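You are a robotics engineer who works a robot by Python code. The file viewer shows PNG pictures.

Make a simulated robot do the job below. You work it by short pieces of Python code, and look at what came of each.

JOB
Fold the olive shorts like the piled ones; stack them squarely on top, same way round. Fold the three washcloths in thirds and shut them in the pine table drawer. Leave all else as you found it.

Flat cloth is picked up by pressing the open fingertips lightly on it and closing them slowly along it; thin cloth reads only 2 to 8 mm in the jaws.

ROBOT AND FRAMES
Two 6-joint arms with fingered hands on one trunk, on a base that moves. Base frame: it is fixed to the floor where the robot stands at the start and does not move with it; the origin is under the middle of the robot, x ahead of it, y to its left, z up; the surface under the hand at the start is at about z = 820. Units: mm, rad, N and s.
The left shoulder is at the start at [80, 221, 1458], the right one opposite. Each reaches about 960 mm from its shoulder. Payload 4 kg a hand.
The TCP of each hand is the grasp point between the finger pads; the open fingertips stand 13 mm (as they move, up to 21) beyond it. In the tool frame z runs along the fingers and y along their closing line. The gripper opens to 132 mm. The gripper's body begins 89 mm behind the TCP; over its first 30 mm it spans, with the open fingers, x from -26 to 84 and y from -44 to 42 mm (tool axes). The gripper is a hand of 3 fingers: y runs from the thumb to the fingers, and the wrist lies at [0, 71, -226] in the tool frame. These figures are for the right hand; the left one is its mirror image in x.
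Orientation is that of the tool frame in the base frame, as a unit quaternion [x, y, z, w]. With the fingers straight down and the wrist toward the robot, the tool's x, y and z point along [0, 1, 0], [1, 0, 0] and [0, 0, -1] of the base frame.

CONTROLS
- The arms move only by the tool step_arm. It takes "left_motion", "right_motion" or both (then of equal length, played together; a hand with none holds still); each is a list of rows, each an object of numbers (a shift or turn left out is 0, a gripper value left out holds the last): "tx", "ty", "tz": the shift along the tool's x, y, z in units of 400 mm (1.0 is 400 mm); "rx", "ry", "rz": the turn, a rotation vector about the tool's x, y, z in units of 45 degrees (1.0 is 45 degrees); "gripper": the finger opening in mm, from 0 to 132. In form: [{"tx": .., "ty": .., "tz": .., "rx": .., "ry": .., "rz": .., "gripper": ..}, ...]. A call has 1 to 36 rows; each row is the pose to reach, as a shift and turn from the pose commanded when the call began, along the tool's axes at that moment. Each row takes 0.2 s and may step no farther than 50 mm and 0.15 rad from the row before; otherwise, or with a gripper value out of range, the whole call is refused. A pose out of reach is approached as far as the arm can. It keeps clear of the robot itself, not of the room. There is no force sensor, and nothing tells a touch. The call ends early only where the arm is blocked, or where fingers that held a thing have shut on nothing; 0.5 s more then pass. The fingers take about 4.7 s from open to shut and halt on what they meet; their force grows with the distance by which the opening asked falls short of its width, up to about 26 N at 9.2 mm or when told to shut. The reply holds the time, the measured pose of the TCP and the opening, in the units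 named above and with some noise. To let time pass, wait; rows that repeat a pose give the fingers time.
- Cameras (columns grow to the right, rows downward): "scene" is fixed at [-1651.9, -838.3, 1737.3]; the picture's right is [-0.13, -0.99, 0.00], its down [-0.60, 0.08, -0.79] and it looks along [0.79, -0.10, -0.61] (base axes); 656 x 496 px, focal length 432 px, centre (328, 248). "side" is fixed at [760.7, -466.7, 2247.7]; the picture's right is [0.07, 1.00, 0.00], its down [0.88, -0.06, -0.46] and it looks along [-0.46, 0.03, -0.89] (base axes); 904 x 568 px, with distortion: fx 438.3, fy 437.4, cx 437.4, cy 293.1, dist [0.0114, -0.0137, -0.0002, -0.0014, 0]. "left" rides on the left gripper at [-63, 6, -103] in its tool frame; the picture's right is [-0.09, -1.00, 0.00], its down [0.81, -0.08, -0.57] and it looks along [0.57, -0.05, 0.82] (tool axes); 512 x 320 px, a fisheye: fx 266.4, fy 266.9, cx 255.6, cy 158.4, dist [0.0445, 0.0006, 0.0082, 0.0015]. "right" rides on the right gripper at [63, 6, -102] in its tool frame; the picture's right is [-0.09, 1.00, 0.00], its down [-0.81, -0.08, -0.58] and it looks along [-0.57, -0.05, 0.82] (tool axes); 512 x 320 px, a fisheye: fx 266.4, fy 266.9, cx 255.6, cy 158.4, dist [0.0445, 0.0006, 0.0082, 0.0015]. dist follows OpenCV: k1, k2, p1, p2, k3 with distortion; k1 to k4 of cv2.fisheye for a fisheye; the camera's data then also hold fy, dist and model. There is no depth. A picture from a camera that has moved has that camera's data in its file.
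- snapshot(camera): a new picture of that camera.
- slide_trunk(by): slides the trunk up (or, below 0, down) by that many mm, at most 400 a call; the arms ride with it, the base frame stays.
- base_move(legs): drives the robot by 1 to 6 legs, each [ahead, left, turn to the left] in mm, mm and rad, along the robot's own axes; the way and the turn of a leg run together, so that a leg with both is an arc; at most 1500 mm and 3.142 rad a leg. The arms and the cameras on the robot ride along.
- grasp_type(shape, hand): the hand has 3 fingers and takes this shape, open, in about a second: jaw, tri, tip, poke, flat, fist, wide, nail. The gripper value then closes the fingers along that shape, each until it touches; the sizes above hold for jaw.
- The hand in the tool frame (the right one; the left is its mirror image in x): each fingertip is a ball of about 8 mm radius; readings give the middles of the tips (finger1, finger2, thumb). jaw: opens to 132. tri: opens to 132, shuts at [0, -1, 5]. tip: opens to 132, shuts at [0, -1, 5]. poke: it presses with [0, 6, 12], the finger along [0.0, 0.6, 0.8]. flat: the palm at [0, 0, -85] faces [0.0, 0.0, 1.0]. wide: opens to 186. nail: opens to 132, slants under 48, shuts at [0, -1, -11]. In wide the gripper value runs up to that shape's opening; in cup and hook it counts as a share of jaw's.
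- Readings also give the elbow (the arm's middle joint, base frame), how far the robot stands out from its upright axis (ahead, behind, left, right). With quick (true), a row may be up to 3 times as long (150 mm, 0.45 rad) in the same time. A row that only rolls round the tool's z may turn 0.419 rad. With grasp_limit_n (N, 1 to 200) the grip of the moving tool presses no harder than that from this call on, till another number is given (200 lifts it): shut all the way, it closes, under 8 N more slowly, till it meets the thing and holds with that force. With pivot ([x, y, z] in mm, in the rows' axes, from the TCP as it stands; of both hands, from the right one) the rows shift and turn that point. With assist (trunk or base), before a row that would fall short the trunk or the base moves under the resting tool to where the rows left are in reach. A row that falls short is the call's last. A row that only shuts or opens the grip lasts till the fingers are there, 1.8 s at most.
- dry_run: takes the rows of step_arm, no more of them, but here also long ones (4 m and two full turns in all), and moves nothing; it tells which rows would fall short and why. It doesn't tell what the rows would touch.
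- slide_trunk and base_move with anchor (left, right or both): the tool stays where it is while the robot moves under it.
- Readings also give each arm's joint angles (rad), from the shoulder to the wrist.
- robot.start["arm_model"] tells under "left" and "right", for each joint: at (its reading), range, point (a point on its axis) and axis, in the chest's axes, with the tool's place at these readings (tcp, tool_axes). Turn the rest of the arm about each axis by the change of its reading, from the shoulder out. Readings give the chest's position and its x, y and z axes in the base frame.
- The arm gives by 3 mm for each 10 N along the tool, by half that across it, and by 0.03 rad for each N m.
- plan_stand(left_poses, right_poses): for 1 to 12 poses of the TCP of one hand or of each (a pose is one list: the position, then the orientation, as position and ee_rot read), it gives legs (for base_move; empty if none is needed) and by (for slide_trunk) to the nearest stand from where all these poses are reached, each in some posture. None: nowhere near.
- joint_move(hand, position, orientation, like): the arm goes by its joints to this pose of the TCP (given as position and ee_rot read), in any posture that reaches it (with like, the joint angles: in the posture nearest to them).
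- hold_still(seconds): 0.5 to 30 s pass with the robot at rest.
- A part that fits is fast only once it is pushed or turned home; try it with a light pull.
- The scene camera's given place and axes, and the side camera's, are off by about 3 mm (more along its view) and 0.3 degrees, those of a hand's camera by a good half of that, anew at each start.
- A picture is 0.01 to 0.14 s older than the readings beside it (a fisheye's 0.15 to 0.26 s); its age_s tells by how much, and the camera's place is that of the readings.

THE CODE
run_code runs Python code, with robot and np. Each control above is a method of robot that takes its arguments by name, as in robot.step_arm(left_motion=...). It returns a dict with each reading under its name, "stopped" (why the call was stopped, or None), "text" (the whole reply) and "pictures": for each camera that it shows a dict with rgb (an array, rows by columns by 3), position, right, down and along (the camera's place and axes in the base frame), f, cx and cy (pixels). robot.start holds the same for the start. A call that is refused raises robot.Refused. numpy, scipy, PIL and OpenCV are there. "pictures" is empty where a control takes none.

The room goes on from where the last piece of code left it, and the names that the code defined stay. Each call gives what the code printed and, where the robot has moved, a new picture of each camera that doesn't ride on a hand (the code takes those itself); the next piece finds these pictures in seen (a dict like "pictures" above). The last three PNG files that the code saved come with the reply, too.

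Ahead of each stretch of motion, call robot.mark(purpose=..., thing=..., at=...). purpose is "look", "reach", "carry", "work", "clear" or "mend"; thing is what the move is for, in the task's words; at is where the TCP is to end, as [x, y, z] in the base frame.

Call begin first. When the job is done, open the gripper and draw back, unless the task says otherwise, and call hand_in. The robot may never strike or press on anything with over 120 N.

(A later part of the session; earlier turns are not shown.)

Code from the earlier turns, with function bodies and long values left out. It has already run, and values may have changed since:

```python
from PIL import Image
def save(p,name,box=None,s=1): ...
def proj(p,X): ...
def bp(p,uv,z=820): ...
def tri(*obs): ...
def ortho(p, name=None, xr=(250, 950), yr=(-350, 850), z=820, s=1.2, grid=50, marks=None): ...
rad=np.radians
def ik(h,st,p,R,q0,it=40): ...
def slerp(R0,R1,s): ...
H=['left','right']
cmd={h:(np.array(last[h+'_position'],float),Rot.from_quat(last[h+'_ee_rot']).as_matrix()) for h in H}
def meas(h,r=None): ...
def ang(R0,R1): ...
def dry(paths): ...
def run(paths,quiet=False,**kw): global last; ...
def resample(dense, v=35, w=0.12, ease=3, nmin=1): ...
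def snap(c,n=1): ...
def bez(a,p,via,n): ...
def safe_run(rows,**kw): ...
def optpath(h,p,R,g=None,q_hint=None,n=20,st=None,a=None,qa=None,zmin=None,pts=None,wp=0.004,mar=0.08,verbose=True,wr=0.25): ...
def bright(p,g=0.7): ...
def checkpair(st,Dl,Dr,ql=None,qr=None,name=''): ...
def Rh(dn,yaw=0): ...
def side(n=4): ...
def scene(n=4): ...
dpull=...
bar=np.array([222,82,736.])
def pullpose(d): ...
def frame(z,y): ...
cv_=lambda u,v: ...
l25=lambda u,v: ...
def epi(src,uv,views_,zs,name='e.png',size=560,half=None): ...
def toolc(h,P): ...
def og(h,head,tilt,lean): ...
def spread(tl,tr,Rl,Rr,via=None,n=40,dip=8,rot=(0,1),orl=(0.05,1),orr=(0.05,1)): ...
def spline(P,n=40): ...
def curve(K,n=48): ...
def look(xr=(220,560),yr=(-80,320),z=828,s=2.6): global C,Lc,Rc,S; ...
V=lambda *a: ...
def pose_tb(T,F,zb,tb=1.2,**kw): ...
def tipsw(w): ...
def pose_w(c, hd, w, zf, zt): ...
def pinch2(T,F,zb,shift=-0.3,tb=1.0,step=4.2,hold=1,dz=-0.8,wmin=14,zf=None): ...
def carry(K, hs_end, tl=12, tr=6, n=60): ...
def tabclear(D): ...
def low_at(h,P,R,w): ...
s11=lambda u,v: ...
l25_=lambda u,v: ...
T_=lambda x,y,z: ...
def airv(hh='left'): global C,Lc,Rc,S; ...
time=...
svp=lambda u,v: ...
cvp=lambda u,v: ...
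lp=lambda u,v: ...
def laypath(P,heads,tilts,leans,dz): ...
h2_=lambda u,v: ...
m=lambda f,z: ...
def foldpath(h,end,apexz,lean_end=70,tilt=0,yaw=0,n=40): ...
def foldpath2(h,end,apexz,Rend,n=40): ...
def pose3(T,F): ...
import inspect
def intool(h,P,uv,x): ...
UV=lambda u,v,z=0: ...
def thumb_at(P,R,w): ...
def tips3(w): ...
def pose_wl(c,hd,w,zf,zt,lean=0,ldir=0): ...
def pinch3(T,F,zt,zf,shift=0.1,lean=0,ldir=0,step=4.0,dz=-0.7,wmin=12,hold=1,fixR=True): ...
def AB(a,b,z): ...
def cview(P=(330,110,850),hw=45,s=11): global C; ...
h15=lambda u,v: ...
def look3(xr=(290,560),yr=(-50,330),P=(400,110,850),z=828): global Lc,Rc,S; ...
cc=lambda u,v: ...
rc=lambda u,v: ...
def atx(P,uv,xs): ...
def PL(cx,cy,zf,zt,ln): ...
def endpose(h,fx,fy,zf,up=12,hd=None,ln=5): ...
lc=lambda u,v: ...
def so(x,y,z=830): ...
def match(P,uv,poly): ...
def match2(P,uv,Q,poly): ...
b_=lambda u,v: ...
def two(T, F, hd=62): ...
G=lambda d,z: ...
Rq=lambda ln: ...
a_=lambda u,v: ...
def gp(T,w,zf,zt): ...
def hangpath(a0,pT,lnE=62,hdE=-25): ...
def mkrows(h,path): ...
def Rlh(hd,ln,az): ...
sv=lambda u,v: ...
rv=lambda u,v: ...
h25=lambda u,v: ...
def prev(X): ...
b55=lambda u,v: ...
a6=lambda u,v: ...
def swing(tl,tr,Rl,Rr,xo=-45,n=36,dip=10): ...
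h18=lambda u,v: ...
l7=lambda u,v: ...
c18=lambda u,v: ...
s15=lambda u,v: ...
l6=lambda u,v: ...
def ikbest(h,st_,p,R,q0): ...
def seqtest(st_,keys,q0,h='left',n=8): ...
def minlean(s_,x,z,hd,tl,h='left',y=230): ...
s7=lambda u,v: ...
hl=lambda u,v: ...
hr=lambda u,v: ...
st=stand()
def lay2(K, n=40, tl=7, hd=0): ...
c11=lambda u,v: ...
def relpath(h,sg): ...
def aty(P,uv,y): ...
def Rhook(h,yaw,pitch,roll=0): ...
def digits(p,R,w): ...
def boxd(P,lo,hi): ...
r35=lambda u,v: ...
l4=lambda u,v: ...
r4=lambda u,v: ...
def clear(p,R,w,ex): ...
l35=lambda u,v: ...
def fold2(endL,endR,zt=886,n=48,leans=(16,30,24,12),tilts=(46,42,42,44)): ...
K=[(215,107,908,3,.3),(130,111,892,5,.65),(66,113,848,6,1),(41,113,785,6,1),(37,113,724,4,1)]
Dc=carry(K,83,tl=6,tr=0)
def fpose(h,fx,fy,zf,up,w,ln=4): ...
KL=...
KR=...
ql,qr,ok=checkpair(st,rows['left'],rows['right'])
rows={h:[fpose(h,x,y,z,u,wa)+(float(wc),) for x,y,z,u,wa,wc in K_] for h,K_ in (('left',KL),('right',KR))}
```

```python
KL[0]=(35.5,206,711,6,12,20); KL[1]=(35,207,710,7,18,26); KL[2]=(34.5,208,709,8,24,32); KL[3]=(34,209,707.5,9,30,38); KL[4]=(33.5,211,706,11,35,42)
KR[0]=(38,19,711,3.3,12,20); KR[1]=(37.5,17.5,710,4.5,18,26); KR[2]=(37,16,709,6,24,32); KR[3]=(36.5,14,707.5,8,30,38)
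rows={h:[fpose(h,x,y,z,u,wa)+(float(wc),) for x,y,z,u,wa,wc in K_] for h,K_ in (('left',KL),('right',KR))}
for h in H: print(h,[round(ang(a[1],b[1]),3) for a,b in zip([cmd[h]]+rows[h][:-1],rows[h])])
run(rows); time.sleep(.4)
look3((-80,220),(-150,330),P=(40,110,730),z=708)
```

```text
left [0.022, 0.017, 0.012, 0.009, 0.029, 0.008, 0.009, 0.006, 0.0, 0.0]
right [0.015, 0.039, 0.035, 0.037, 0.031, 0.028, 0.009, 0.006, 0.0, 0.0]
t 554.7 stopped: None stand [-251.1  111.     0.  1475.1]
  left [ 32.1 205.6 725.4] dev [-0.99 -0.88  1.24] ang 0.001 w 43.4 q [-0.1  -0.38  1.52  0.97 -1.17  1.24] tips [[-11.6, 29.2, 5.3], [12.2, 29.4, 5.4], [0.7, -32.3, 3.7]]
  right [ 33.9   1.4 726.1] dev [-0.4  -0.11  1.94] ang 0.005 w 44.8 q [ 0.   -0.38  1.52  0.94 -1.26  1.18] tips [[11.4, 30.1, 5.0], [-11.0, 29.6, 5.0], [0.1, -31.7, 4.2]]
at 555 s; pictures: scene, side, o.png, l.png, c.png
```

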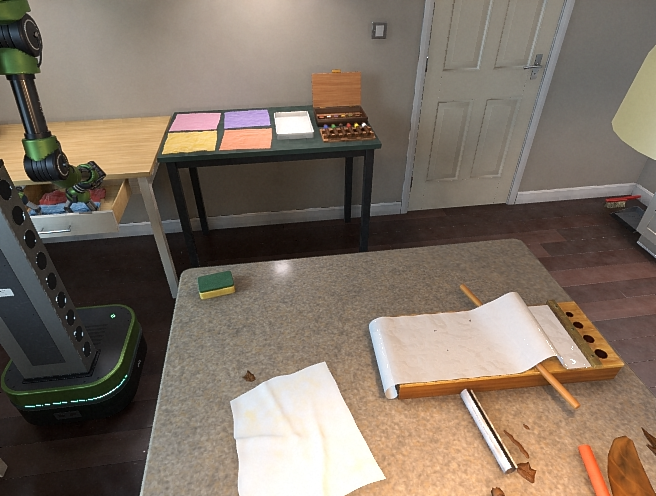

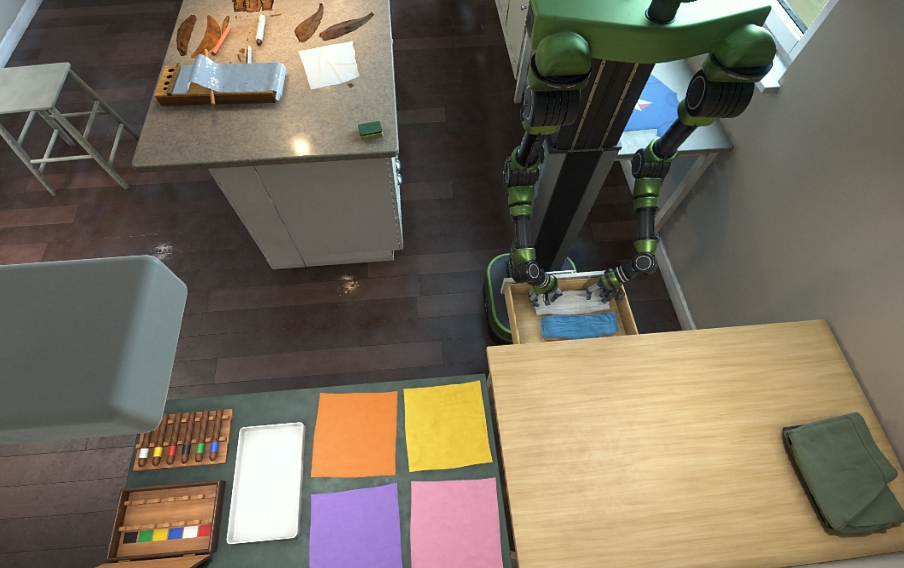

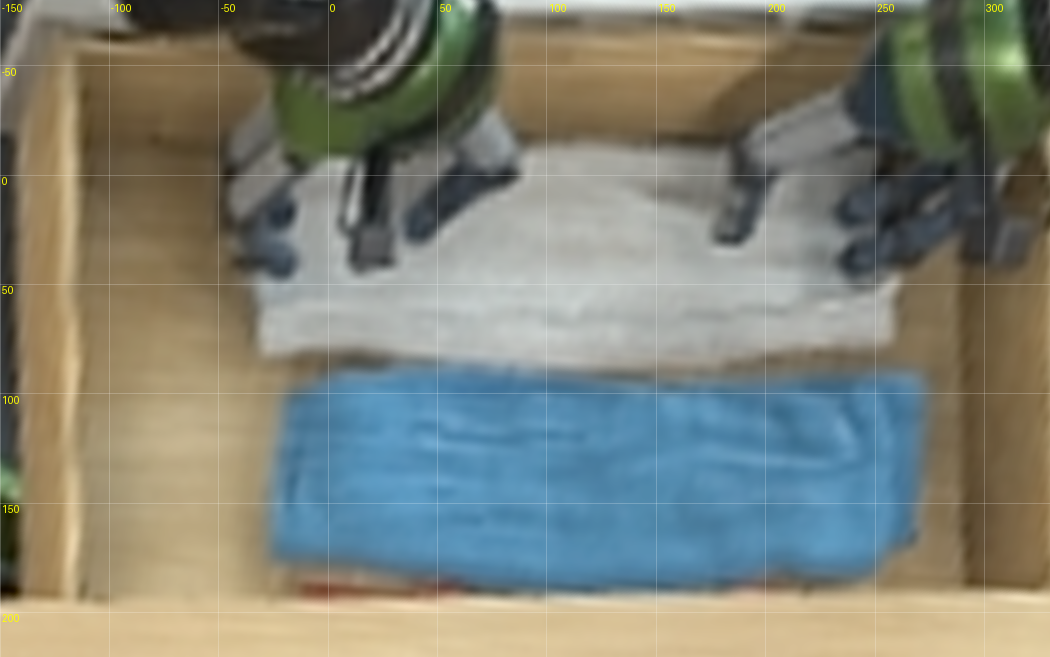

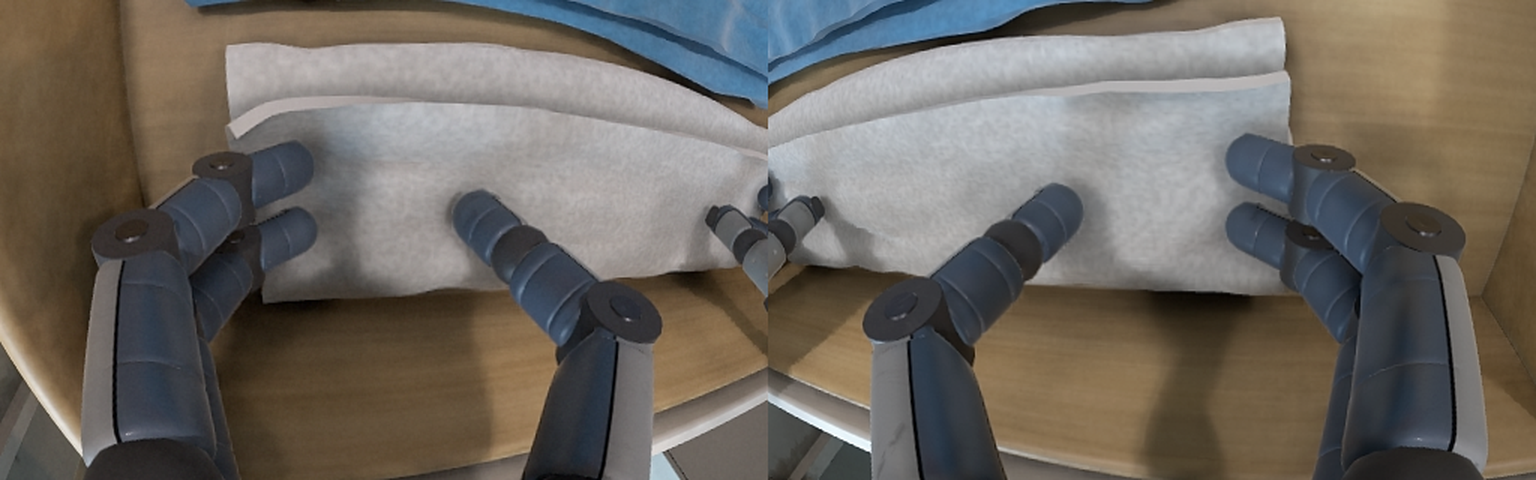

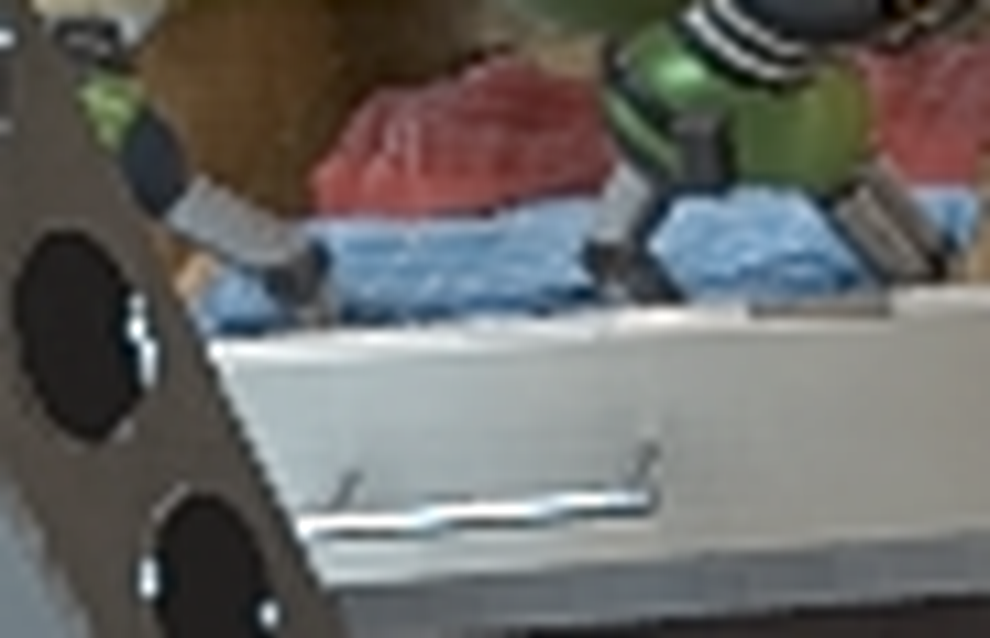

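```python
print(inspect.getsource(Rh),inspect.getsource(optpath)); print(bar,dpull)
for s_ in (st,np.array([-251,111,0,1413]),np.array([-284,111,0,1413]),np.array([-284,111,0,1475])):
    q=V(0,0,1.5,0,-1,0); out=[]
    for d in (0,100,200,305,345):
        p,R,_=pullpose(d); q,e=ik('right',s_,p,R,q,it=150); out.append((d,round(e,3),q.round(2).tolist()))
    print(s_,out)
print(pullpose(305))
```

```text
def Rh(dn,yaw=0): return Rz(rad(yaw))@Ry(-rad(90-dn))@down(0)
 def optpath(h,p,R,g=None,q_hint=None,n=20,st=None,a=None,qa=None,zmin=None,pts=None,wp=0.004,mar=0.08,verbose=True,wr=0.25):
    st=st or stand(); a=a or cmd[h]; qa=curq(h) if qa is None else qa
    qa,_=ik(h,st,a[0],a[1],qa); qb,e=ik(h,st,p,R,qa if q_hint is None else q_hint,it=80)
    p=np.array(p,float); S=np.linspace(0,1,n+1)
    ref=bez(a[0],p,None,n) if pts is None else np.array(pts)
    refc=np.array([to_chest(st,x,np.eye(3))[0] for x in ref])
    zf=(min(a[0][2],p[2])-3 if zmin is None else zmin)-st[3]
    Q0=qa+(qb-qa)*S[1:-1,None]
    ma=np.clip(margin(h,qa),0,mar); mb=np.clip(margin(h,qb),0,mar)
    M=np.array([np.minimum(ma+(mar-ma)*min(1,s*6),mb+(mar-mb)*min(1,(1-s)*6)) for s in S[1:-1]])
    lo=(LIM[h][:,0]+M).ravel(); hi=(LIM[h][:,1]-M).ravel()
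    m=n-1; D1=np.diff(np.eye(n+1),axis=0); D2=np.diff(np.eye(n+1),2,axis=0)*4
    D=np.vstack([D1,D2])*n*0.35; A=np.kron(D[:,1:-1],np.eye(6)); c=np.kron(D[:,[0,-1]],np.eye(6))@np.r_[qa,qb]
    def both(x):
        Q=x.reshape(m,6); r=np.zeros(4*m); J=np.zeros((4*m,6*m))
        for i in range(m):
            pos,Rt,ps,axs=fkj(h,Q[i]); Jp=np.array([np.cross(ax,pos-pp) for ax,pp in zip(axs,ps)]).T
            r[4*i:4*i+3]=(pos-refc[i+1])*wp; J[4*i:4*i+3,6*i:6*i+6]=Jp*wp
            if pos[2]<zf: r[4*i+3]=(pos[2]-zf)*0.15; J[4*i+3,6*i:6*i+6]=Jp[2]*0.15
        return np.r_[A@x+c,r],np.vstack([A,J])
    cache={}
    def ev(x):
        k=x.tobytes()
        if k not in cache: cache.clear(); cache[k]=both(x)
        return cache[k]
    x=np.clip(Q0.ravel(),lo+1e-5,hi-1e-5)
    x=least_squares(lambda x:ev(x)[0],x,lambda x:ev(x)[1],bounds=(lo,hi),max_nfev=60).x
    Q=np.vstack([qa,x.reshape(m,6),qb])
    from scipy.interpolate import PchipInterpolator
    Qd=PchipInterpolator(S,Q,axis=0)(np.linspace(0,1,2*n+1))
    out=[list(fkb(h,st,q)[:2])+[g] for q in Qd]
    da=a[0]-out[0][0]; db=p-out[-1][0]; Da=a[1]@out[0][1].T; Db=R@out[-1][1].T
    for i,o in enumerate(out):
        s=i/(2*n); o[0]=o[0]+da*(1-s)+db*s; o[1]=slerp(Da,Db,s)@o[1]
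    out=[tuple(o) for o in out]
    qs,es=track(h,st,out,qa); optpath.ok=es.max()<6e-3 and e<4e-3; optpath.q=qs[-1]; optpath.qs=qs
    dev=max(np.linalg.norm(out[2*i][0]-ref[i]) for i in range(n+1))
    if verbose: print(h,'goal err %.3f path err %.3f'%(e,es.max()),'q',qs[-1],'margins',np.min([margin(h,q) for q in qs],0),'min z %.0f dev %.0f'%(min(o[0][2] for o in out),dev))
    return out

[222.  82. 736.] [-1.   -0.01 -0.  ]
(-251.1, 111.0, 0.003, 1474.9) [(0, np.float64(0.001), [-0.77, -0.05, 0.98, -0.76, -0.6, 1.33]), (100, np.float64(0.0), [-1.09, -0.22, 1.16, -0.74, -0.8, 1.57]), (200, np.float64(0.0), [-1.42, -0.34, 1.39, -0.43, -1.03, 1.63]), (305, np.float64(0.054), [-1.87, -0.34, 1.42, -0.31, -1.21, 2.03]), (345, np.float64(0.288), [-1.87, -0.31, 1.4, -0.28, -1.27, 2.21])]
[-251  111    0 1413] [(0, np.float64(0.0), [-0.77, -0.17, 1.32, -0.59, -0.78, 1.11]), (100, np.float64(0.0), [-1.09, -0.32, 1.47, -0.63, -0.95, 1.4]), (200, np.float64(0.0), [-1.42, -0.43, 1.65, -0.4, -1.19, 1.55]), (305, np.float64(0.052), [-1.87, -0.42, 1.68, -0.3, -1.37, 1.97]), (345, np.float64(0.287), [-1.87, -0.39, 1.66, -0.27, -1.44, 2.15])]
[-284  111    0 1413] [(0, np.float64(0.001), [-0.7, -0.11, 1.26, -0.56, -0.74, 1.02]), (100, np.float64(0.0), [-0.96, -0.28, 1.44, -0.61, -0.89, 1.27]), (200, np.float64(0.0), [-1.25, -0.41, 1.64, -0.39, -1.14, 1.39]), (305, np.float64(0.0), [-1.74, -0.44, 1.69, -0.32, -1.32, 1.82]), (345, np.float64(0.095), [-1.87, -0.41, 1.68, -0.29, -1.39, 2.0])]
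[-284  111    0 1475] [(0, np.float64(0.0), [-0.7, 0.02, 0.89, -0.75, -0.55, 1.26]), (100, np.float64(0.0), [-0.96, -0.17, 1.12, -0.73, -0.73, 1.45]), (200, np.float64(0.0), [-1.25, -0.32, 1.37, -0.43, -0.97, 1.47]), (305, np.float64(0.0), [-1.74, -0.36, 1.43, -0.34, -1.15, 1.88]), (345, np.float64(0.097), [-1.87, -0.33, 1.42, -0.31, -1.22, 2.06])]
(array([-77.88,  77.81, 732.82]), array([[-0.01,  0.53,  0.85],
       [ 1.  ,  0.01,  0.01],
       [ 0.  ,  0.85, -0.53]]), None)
at 555 s; pictures: none, as the robot has not moved
```

```python
robot.mark(purpose='clear',thing='grey washcloth',at=[40.,300.,900.])
D={}
for h,tg,Rt,via in (('left',V(45,330,905),og('left',90,10,12),[V(33,196,800),V(36,230,880)]),('right',V(-30,22,850),og('right',90,8,14),[V(34,4,790),V(25,12,848)])):
    a=cmd[h]; n=30; pts=bez(a[0],tg,via,n)
    D[h]=[(pts[i],slerp(a[1],Rt,np.clip((i/n-.1)/.8,0,1)),None if (h=='left' or i<8) else 12.) for i in range(n+1)]
print(tabclear(D),[min(min(clear(p,R,44,232)[k]) for p,R,g in D[h]) for h,k in (('left','sideL'),('right','sideR'))])
ql,qr,ok=checkpair(st,D['left'],D['right'])
if ok:
    safe_run(resample(D,v=28,w=0.1,ease=3)); time.sleep(.4)
    S=side(8); ortho(bright(S,.85),'o.png',(-80,220),(-150,330),z=708,s=2.2)
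    C=scene(12); save(bright(C,.8),'c.png',(20,175,130,240),11)
    Lc=snap('left',3); Rc=snap('right',3); save(np.hstack([bright(Lc,.85)['rgb'],bright(Rc,.85)['rgb']]),'l.png',None,1.5)
```

```text
(np.float64(118.6), np.float64(22.6)) [5.5, 45.7]
 errL 0.001 errR 0.001 marL [1.3  0.59 0.43 1.89 0.09 1.65] marR [1.52 0.38 0.47 1.92 0.72 1.57] dist 202
NOT RUN: left hand would fall short: row 8, 9, 10, 11 (row 8: the arm would meet the robot's body; short by 19.0 mm and 0.017 rad; the last pose is in reach with the trunk moved by 100.0 mm; with assist the robot looks for a place from which the rows are in reach)
left fingertips at the last pose, as now bent (base frame): [[59.0, 357.0, 897.0], [35.0, 357.0, 892.0], [45.0, 299.0, 906.0]]
right fingertips at the last pose, as now bent (base frame): [[-16.0, -8.0, 844.0], [-39.0, -8.0, 838.0], [-30.0, 53.0, 850.0]]
at 555 s; pictures: scene, side, o.png, c.png, l.png
```

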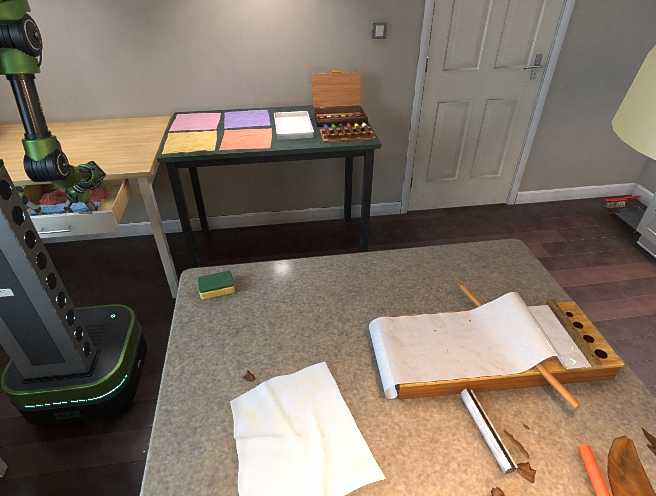

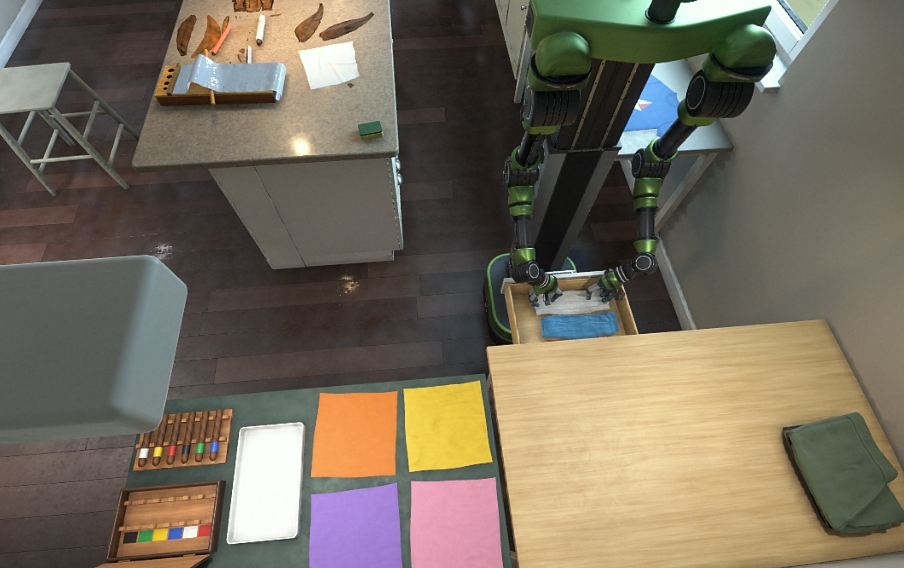

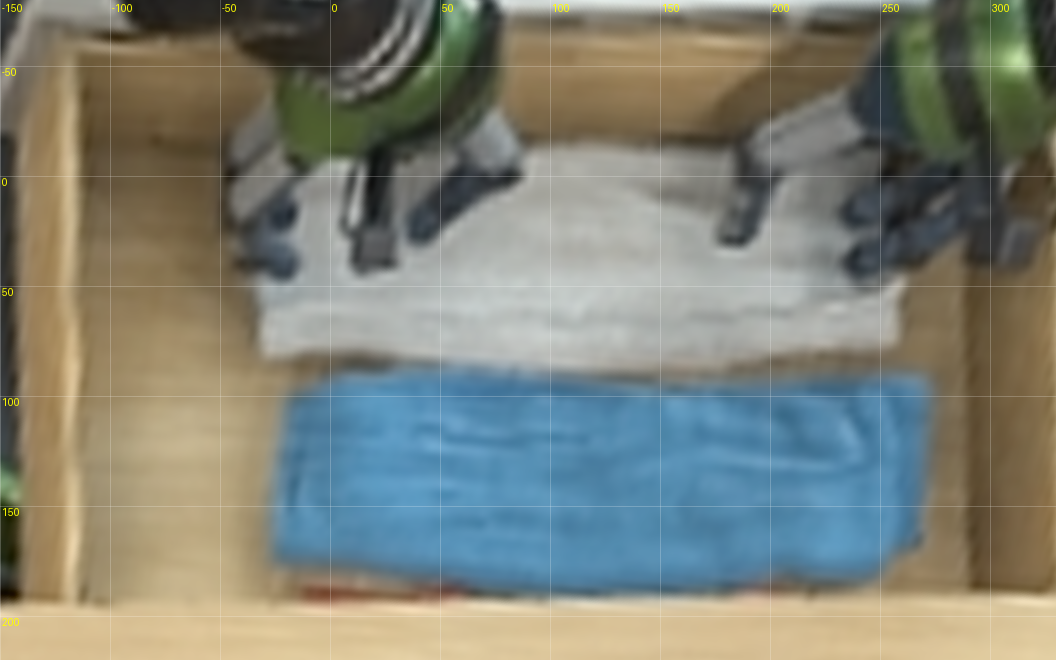

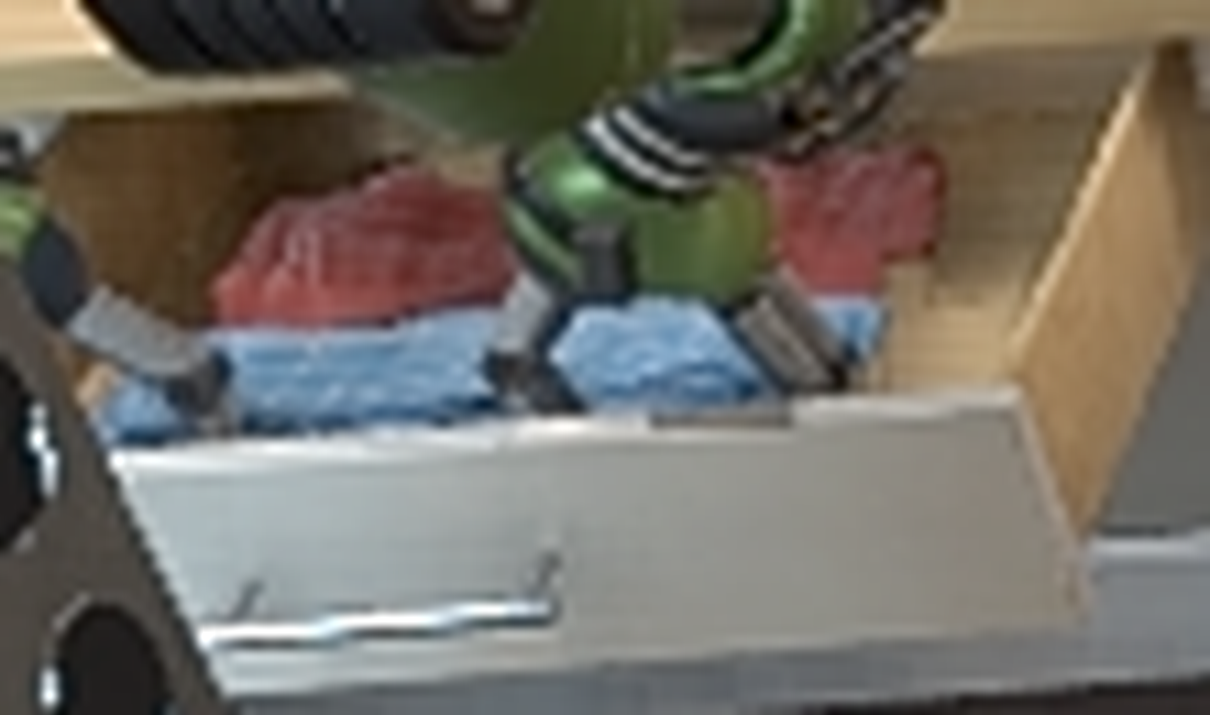

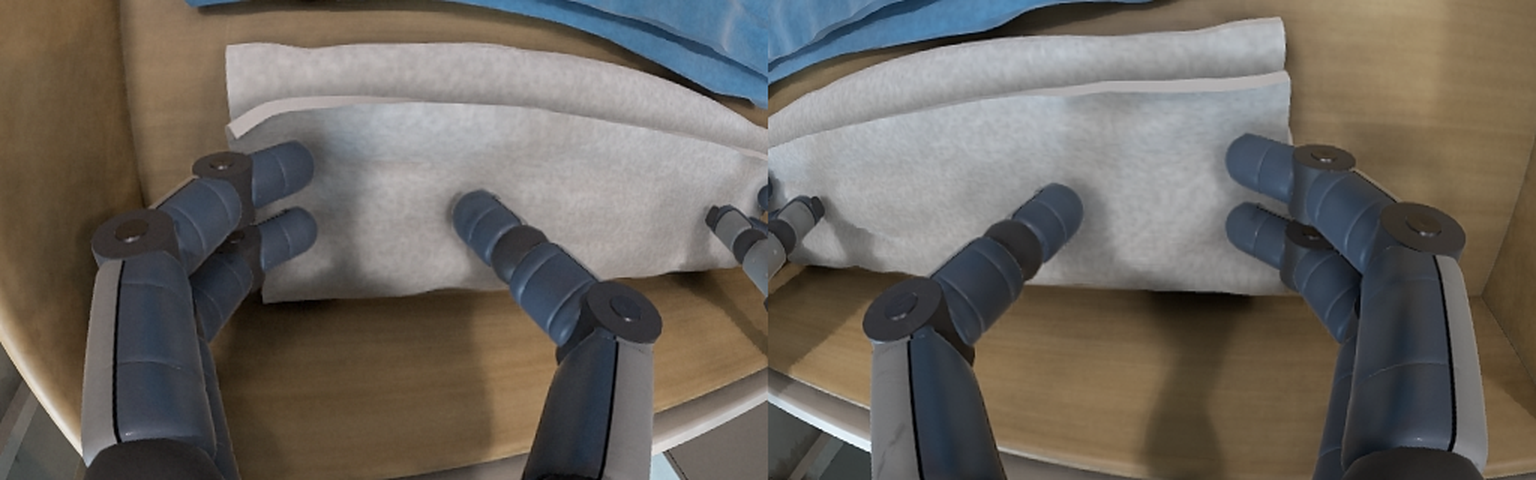

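```python
D={}
for h,tg,Rt,via in (('left',V(135,200,885),og('left',90,8,52),[V(33,194,810),V(70,195,870)]),('right',V(-25,25,850),og('right',90,4,14),[V(34,4,790),V(25,14,848)])):
    a=cmd[h]; n=30; pts=bez(a[0],tg,via,n)
    D[h]=[(pts[i],slerp(a[1],Rt,np.clip((i/n-.2)/.8,0,1)),None if (h=='left' or i<8) else 12.) for i in range(n+1)]
print(tabclear(D),[min(min(clear(p,R,44,232)[k]) for p,R,g in D[h]) for h,k in (('left','sideL'),('right','sideR'))])
ql,qr,ok=checkpair(st,D['left'],D['right']); print(ql,qr)
if ok and tabclear(D)[1]>15:
  robot.mark(purpose='clear',thing='grey washcloth',at=[135.,200.,885.])
  if safe_run(resample(D,v=28,w=0.1,ease=3)):
    time.sleep(.4)
    S=side(8); ortho(bright(S,.85),'o.png',(-80,220),(-150,330),z=708,s=2.2)
    C=scene(12); save(bright(C,.8),'c.png',(20,175,130,240),11)
    Lc=snap('left',5); Rc=snap('right',3); save(bright(Lc,.85),'l.png',None,2.6)
```

```text
(np.float64(118.6), np.float64(22.6)) [5.5, 45.7]
 errL 0.001 errR 0.001 marL [1.63 0.52 0.59 1.64 0.77 1.63] marR [1.36 0.41 0.46 1.92 0.7  1.35] dist 191
[-0.22 -0.61  1.91  1.22 -0.71  0.62] [-0.5  -0.75  2.11  0.73 -0.9   1.65]
t 558.9 stopped: None stand [-251.1  111.     0.  1475. ]
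  left [134.5 199.6 883.8] dev [-0.5 -0.4 -1.2] ang 0.003 w 44.2 q [-0.23 -0.58  1.89  1.22 -0.71  0.62] tips [[-12.3, 30.4, 5.0], [11.5, 30.6, 5.0], [0.7, -32.3, 3.7]]
  right [-24.6  24.5 849.8] dev [ 0.4 -0.5 -0.2] ang 0.002 w 12.6 q [-0.46 -0.73  2.1   0.74 -0.93  1.61] tips [[12.5, 13.6, 4.8], [-11.7, 14.0, 4.9], [0.4, -15.3, 4.0]]
at 559 s; pictures: scene, side, o.png, c.png, l.png
```

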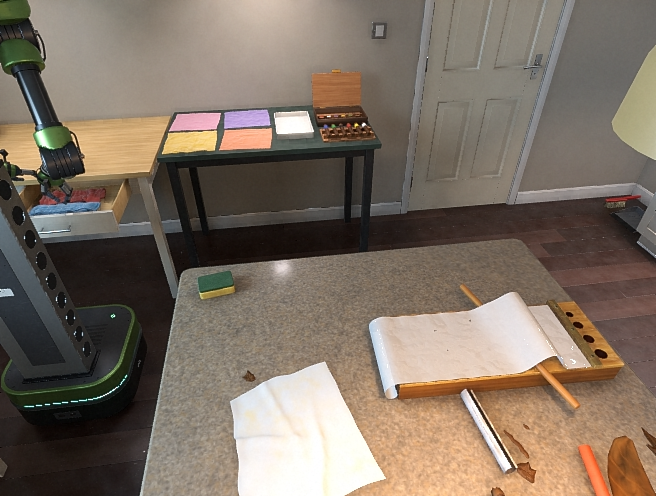

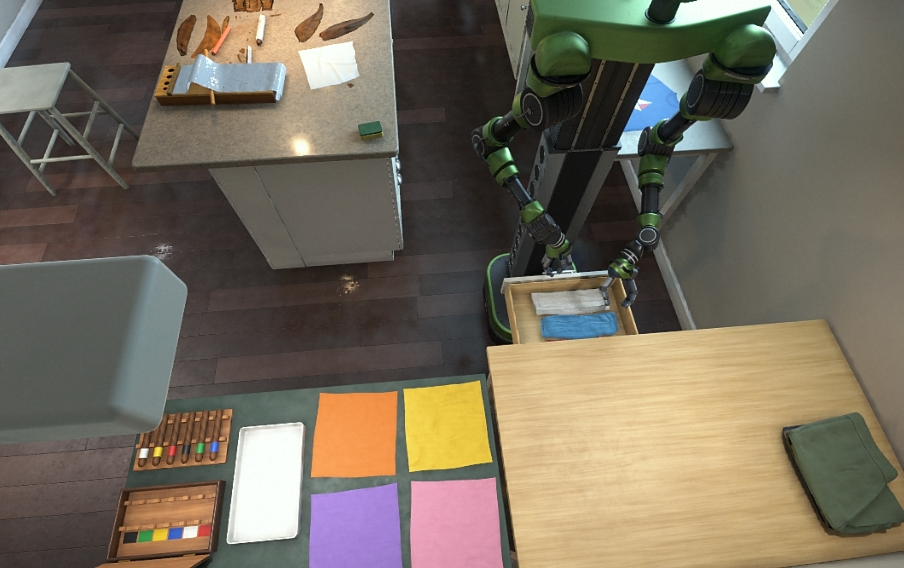

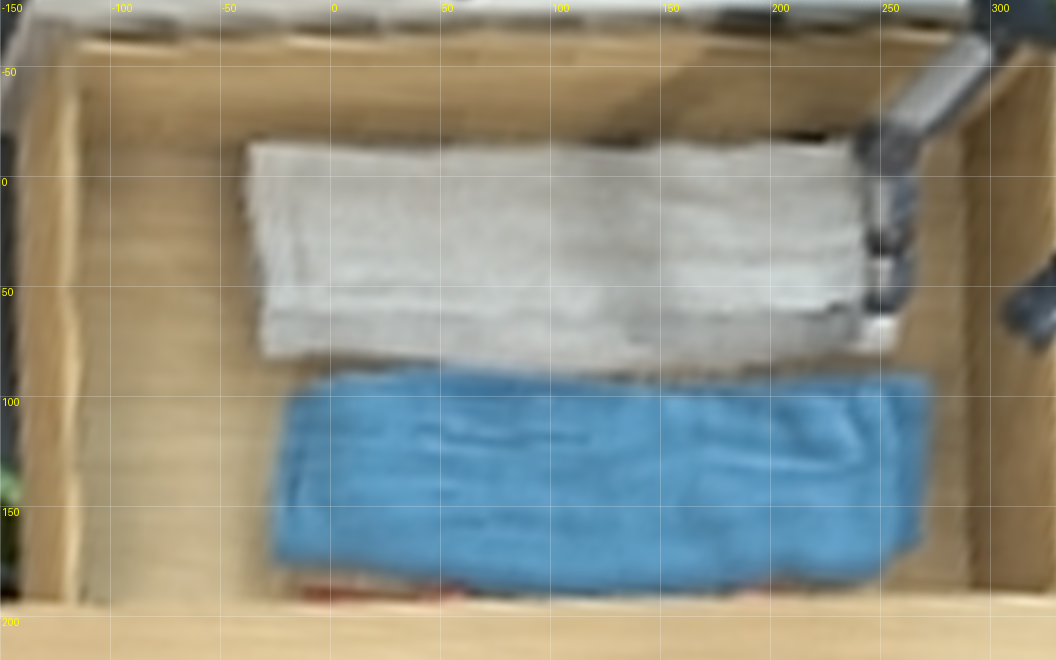

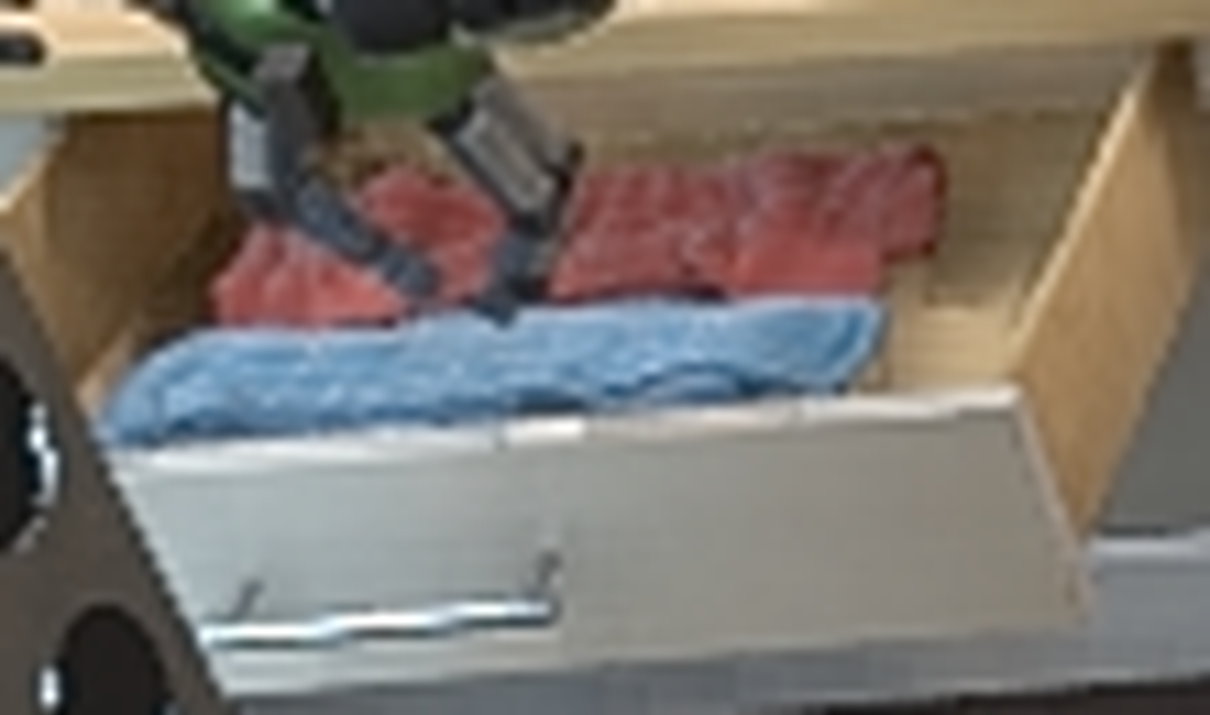

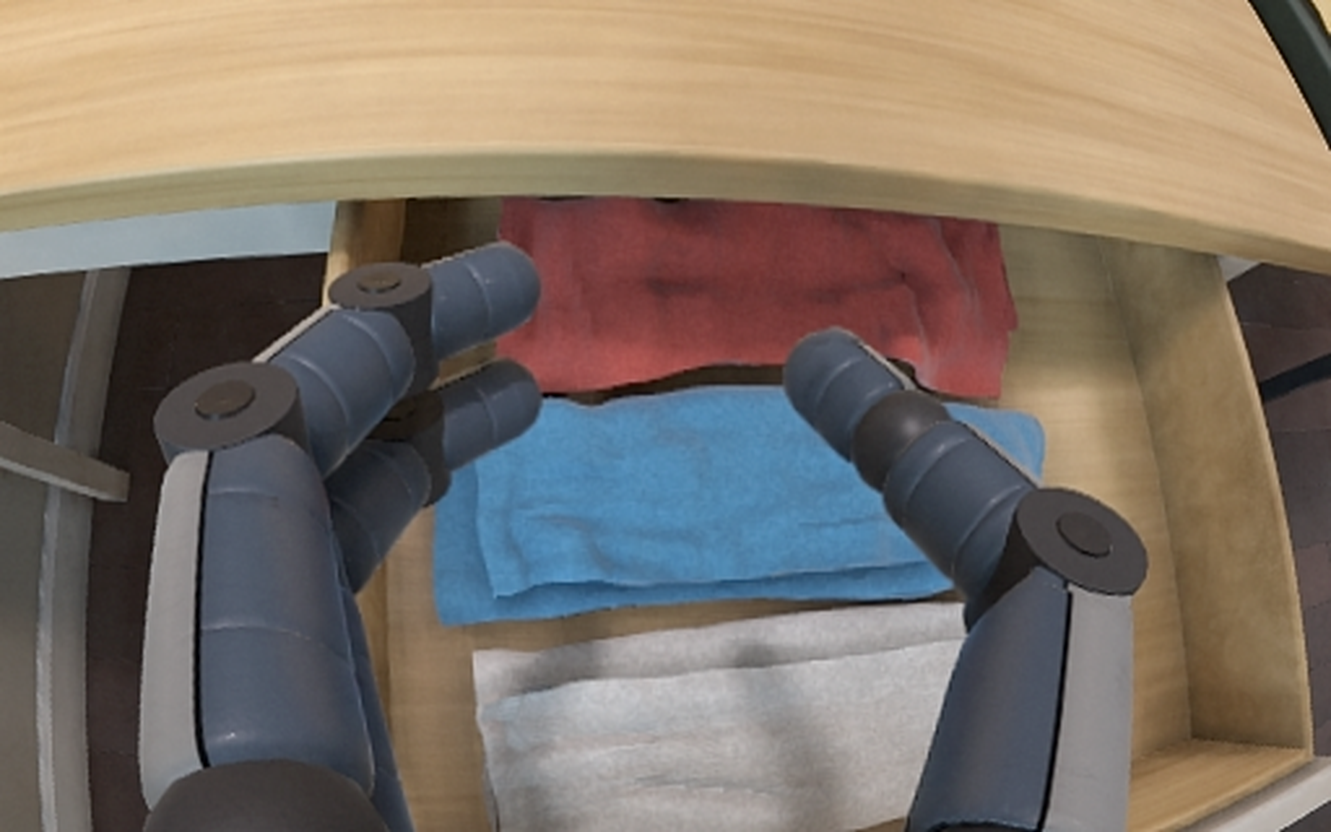

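```python
Lc=snap('left',10); ortho(bright(Lc,.75),'o.png',(20,330),(-80,310),z=708,s=3)
save(bright(Lc,.7),'l.png',(180,65,400,165),6)
```

```text
at 559 s; pictures: o.png, l.png
```

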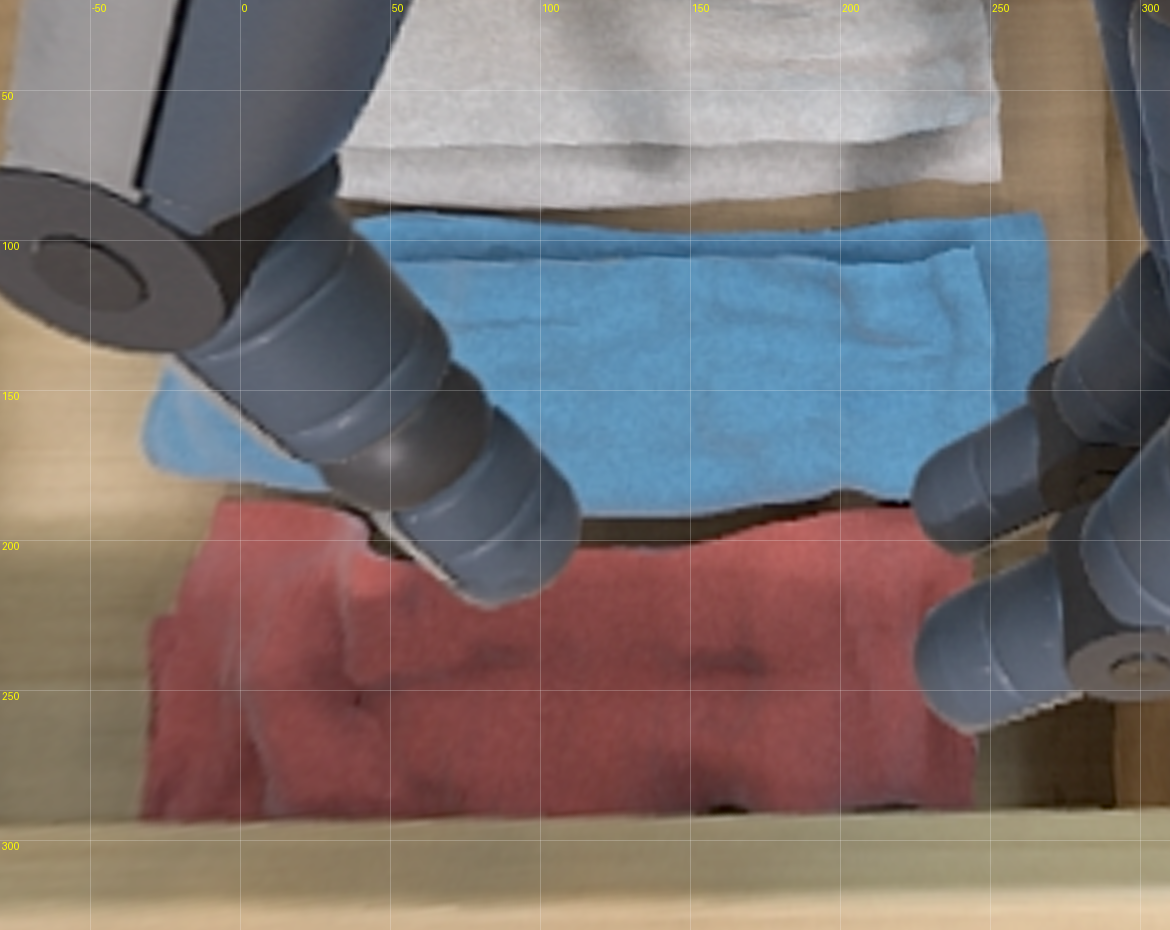

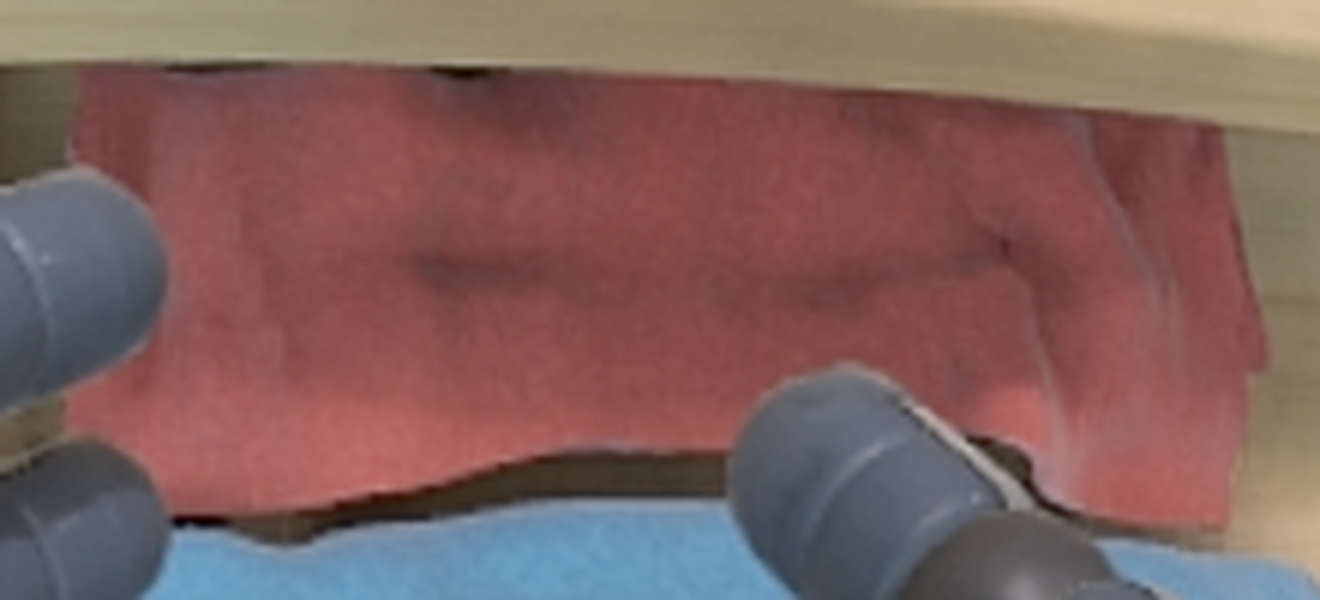

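```python
def recam(h,P,p,R):
    pm,Rm=meas(h); A=R@Rm.T; Q=dict(P); Q['position']=V(*p)+A@(P['position']-pm)
    for k in ('right','down','along'): Q[k]=A@P[k]
    return Q
Rc=snap('right',3)
Lq=recam('left',Lc,(195.9,291.7,841.4),og('left',-90,45,20)); Rq=recam('right',Rc,(198.1,-48.4,842),og('right',-90,45,20))
for nm,uv in (('flap',(493,25)),('low near',(503,72)),('far',(482,163))): print('L',nm,[bp(Lq,hl(*uv),z).round().tolist() for z in (699,706,713)])
for nm,uv in (('flap',(1020,12)),('low near',(997,85)),('far',(1033,180))): print('R',nm,[bp(Rq,hr(*uv),z).round().tolist() for z in (699,706,713)])
print('far edge L',[bp(Lq,hl(*uv),706).round().tolist() for uv in ((440,145),(400,140),(385,127),(330,110),(263,85))])
print('far edge R',[bp(Rq,hr(*uv),706).round().tolist() for uv in ((1060,165),(1110,140),(1180,108),(1230,92),(1265,80))])
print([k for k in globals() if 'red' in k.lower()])
```

```text
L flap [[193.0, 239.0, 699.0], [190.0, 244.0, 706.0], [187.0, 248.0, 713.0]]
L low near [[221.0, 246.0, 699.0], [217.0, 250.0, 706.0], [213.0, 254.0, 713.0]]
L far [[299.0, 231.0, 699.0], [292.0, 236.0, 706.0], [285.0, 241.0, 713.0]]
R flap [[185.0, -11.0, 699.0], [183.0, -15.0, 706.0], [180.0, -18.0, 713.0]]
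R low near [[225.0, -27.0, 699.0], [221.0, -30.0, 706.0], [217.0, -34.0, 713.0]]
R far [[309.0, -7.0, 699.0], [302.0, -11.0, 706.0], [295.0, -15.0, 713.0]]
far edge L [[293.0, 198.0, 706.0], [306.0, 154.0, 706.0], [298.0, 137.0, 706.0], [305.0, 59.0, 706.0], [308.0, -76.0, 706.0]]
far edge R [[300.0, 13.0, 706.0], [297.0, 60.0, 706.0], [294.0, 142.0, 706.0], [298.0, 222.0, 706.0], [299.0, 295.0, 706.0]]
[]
at 559 s; pictures: none, as the robot has not moved
```

```python
ims=[]
for k in ('S0','S1','S2','S3','Sb'):
    ims.append(np.array(ortho(globals()[k],None,(200,950),(-260,960),z=822,s=.55,grid=100)))
ims.append(np.zeros_like(ims[0]))
Image.fromarray(np.vstack([np.hstack(ims[0:2]),np.hstack(ims[2:4]),np.hstack(ims[4:6])])).save('o.png')
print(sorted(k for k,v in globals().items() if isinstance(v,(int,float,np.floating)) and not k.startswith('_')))
```

```text
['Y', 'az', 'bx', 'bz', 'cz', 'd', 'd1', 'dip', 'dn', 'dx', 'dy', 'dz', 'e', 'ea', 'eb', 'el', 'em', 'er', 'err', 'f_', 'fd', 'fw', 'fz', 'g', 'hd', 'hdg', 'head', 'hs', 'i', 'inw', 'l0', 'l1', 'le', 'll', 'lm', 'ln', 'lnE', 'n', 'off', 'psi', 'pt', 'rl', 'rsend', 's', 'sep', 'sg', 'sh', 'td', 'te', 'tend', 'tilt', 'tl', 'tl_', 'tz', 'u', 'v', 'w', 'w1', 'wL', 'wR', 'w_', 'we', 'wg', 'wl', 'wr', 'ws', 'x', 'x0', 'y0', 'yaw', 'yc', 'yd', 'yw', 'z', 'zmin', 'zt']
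at 559 s; pictures: o.png
```

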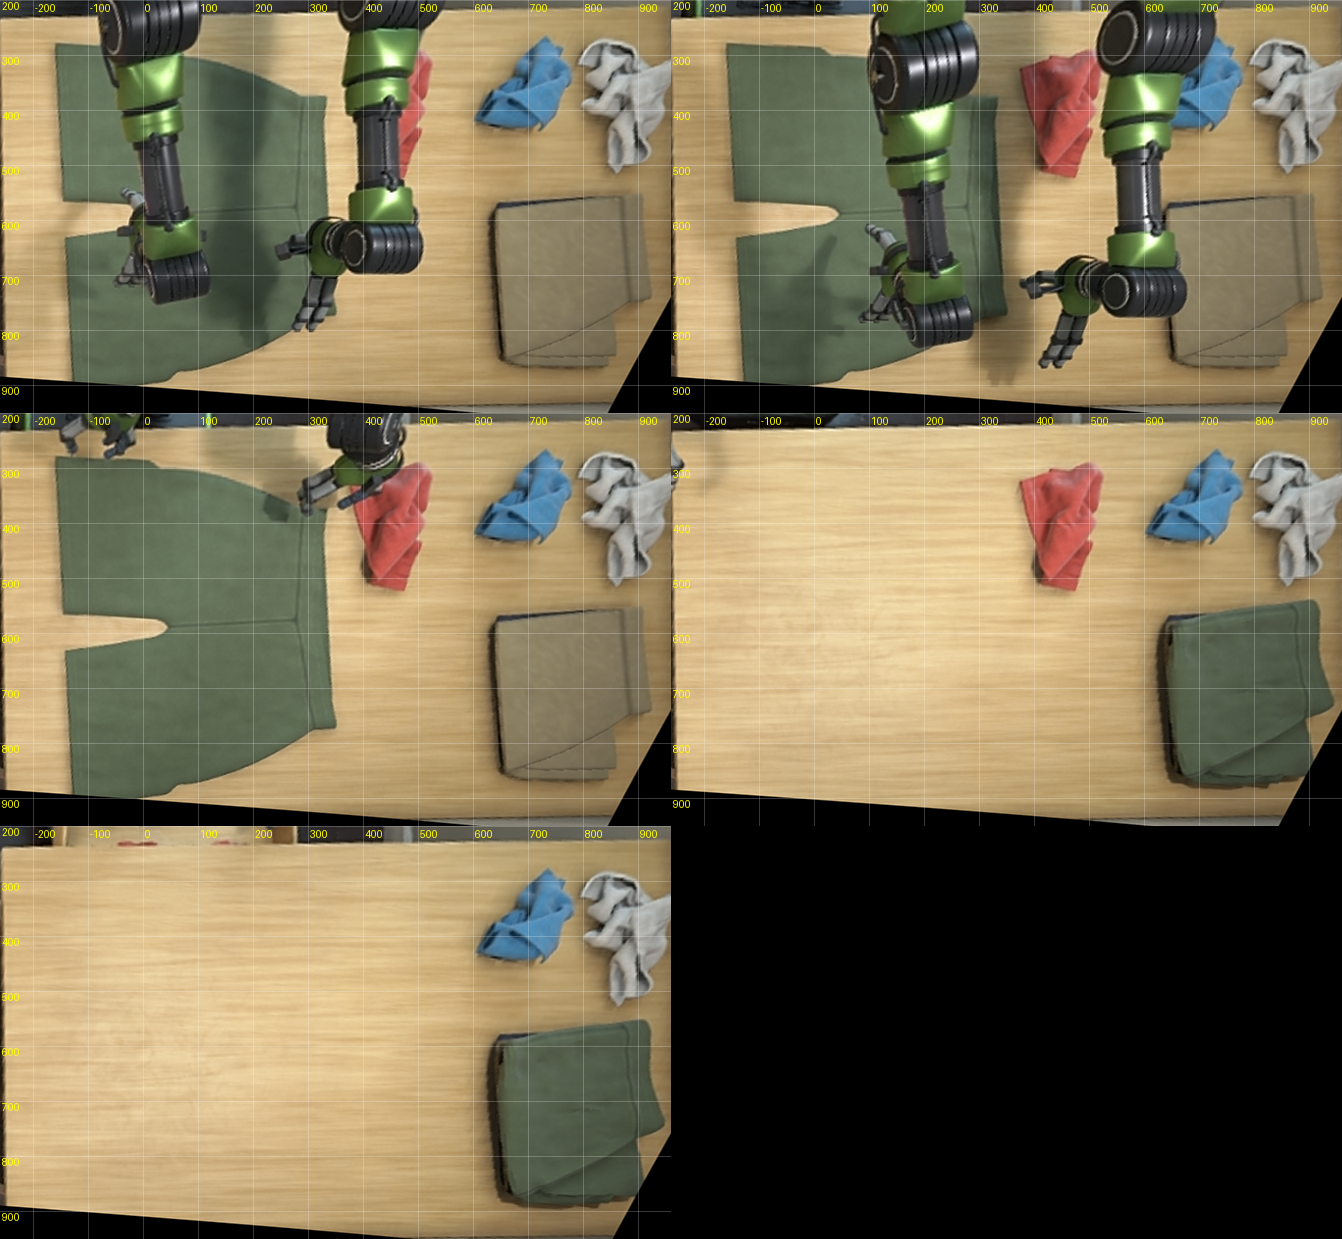

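```python
R15=recam('right',Rc,(206.4,6,823.7),Rhook('right',14,36)); R17=recam('right',Rc,(204.8,-31.5,826.5),Rhook('right',14,36))
r4a=lambda u,v:(170+u/4-.38,20+v/4-.38); r4b=lambda u,v:(170+u/4-.38,v/4-.38)
oo=lambda x,y:tuple(proj(Lc,[V(x,y,708)])[0])
print('pit',tri((R15,r35(290,340)),(R17,r4b(195,370)),(Rq,r4a(238,180)),(Lc,oo(253,39))))
print('notch',tri((R15,r35(272,135)),(R17,r4b(185,150)),(Lc,oo(203,45))))
print('flap corner R',tri((Rq,hr(1020,12)),(Lc,oo(187,-6))))
print('low corner R',tri((Rq,hr(997,85)),(Lc,oo(226,-30))))
print('far notch',tri((Lq,(60+795/4,20+270/4)),(Lc,oo(288,162))))
```

```text
pit (array([247.66,  45.12, 718.19]), [0.8406076369691761, 0.31381698757582766, 0.8030537198630102, 0.26342512203729584])
notch (array([196.38,  56.62, 727.41]), [0.6937656291590815, 0.10541286967837661, 0.6024205199496484])
flap corner R (array([187.17, -11.2 , 700.55]), [2.170466265216315, 2.170466265216266])
low corner R (array([224.09, -30.23, 706.33]), [2.502147369303483, 2.5021473693035294])
far notch (array([277.35, 166.27, 727.24]), [1.9417305820989899, 1.941730582098863])
at 559 s; pictures: none, as the robot has not moved
```

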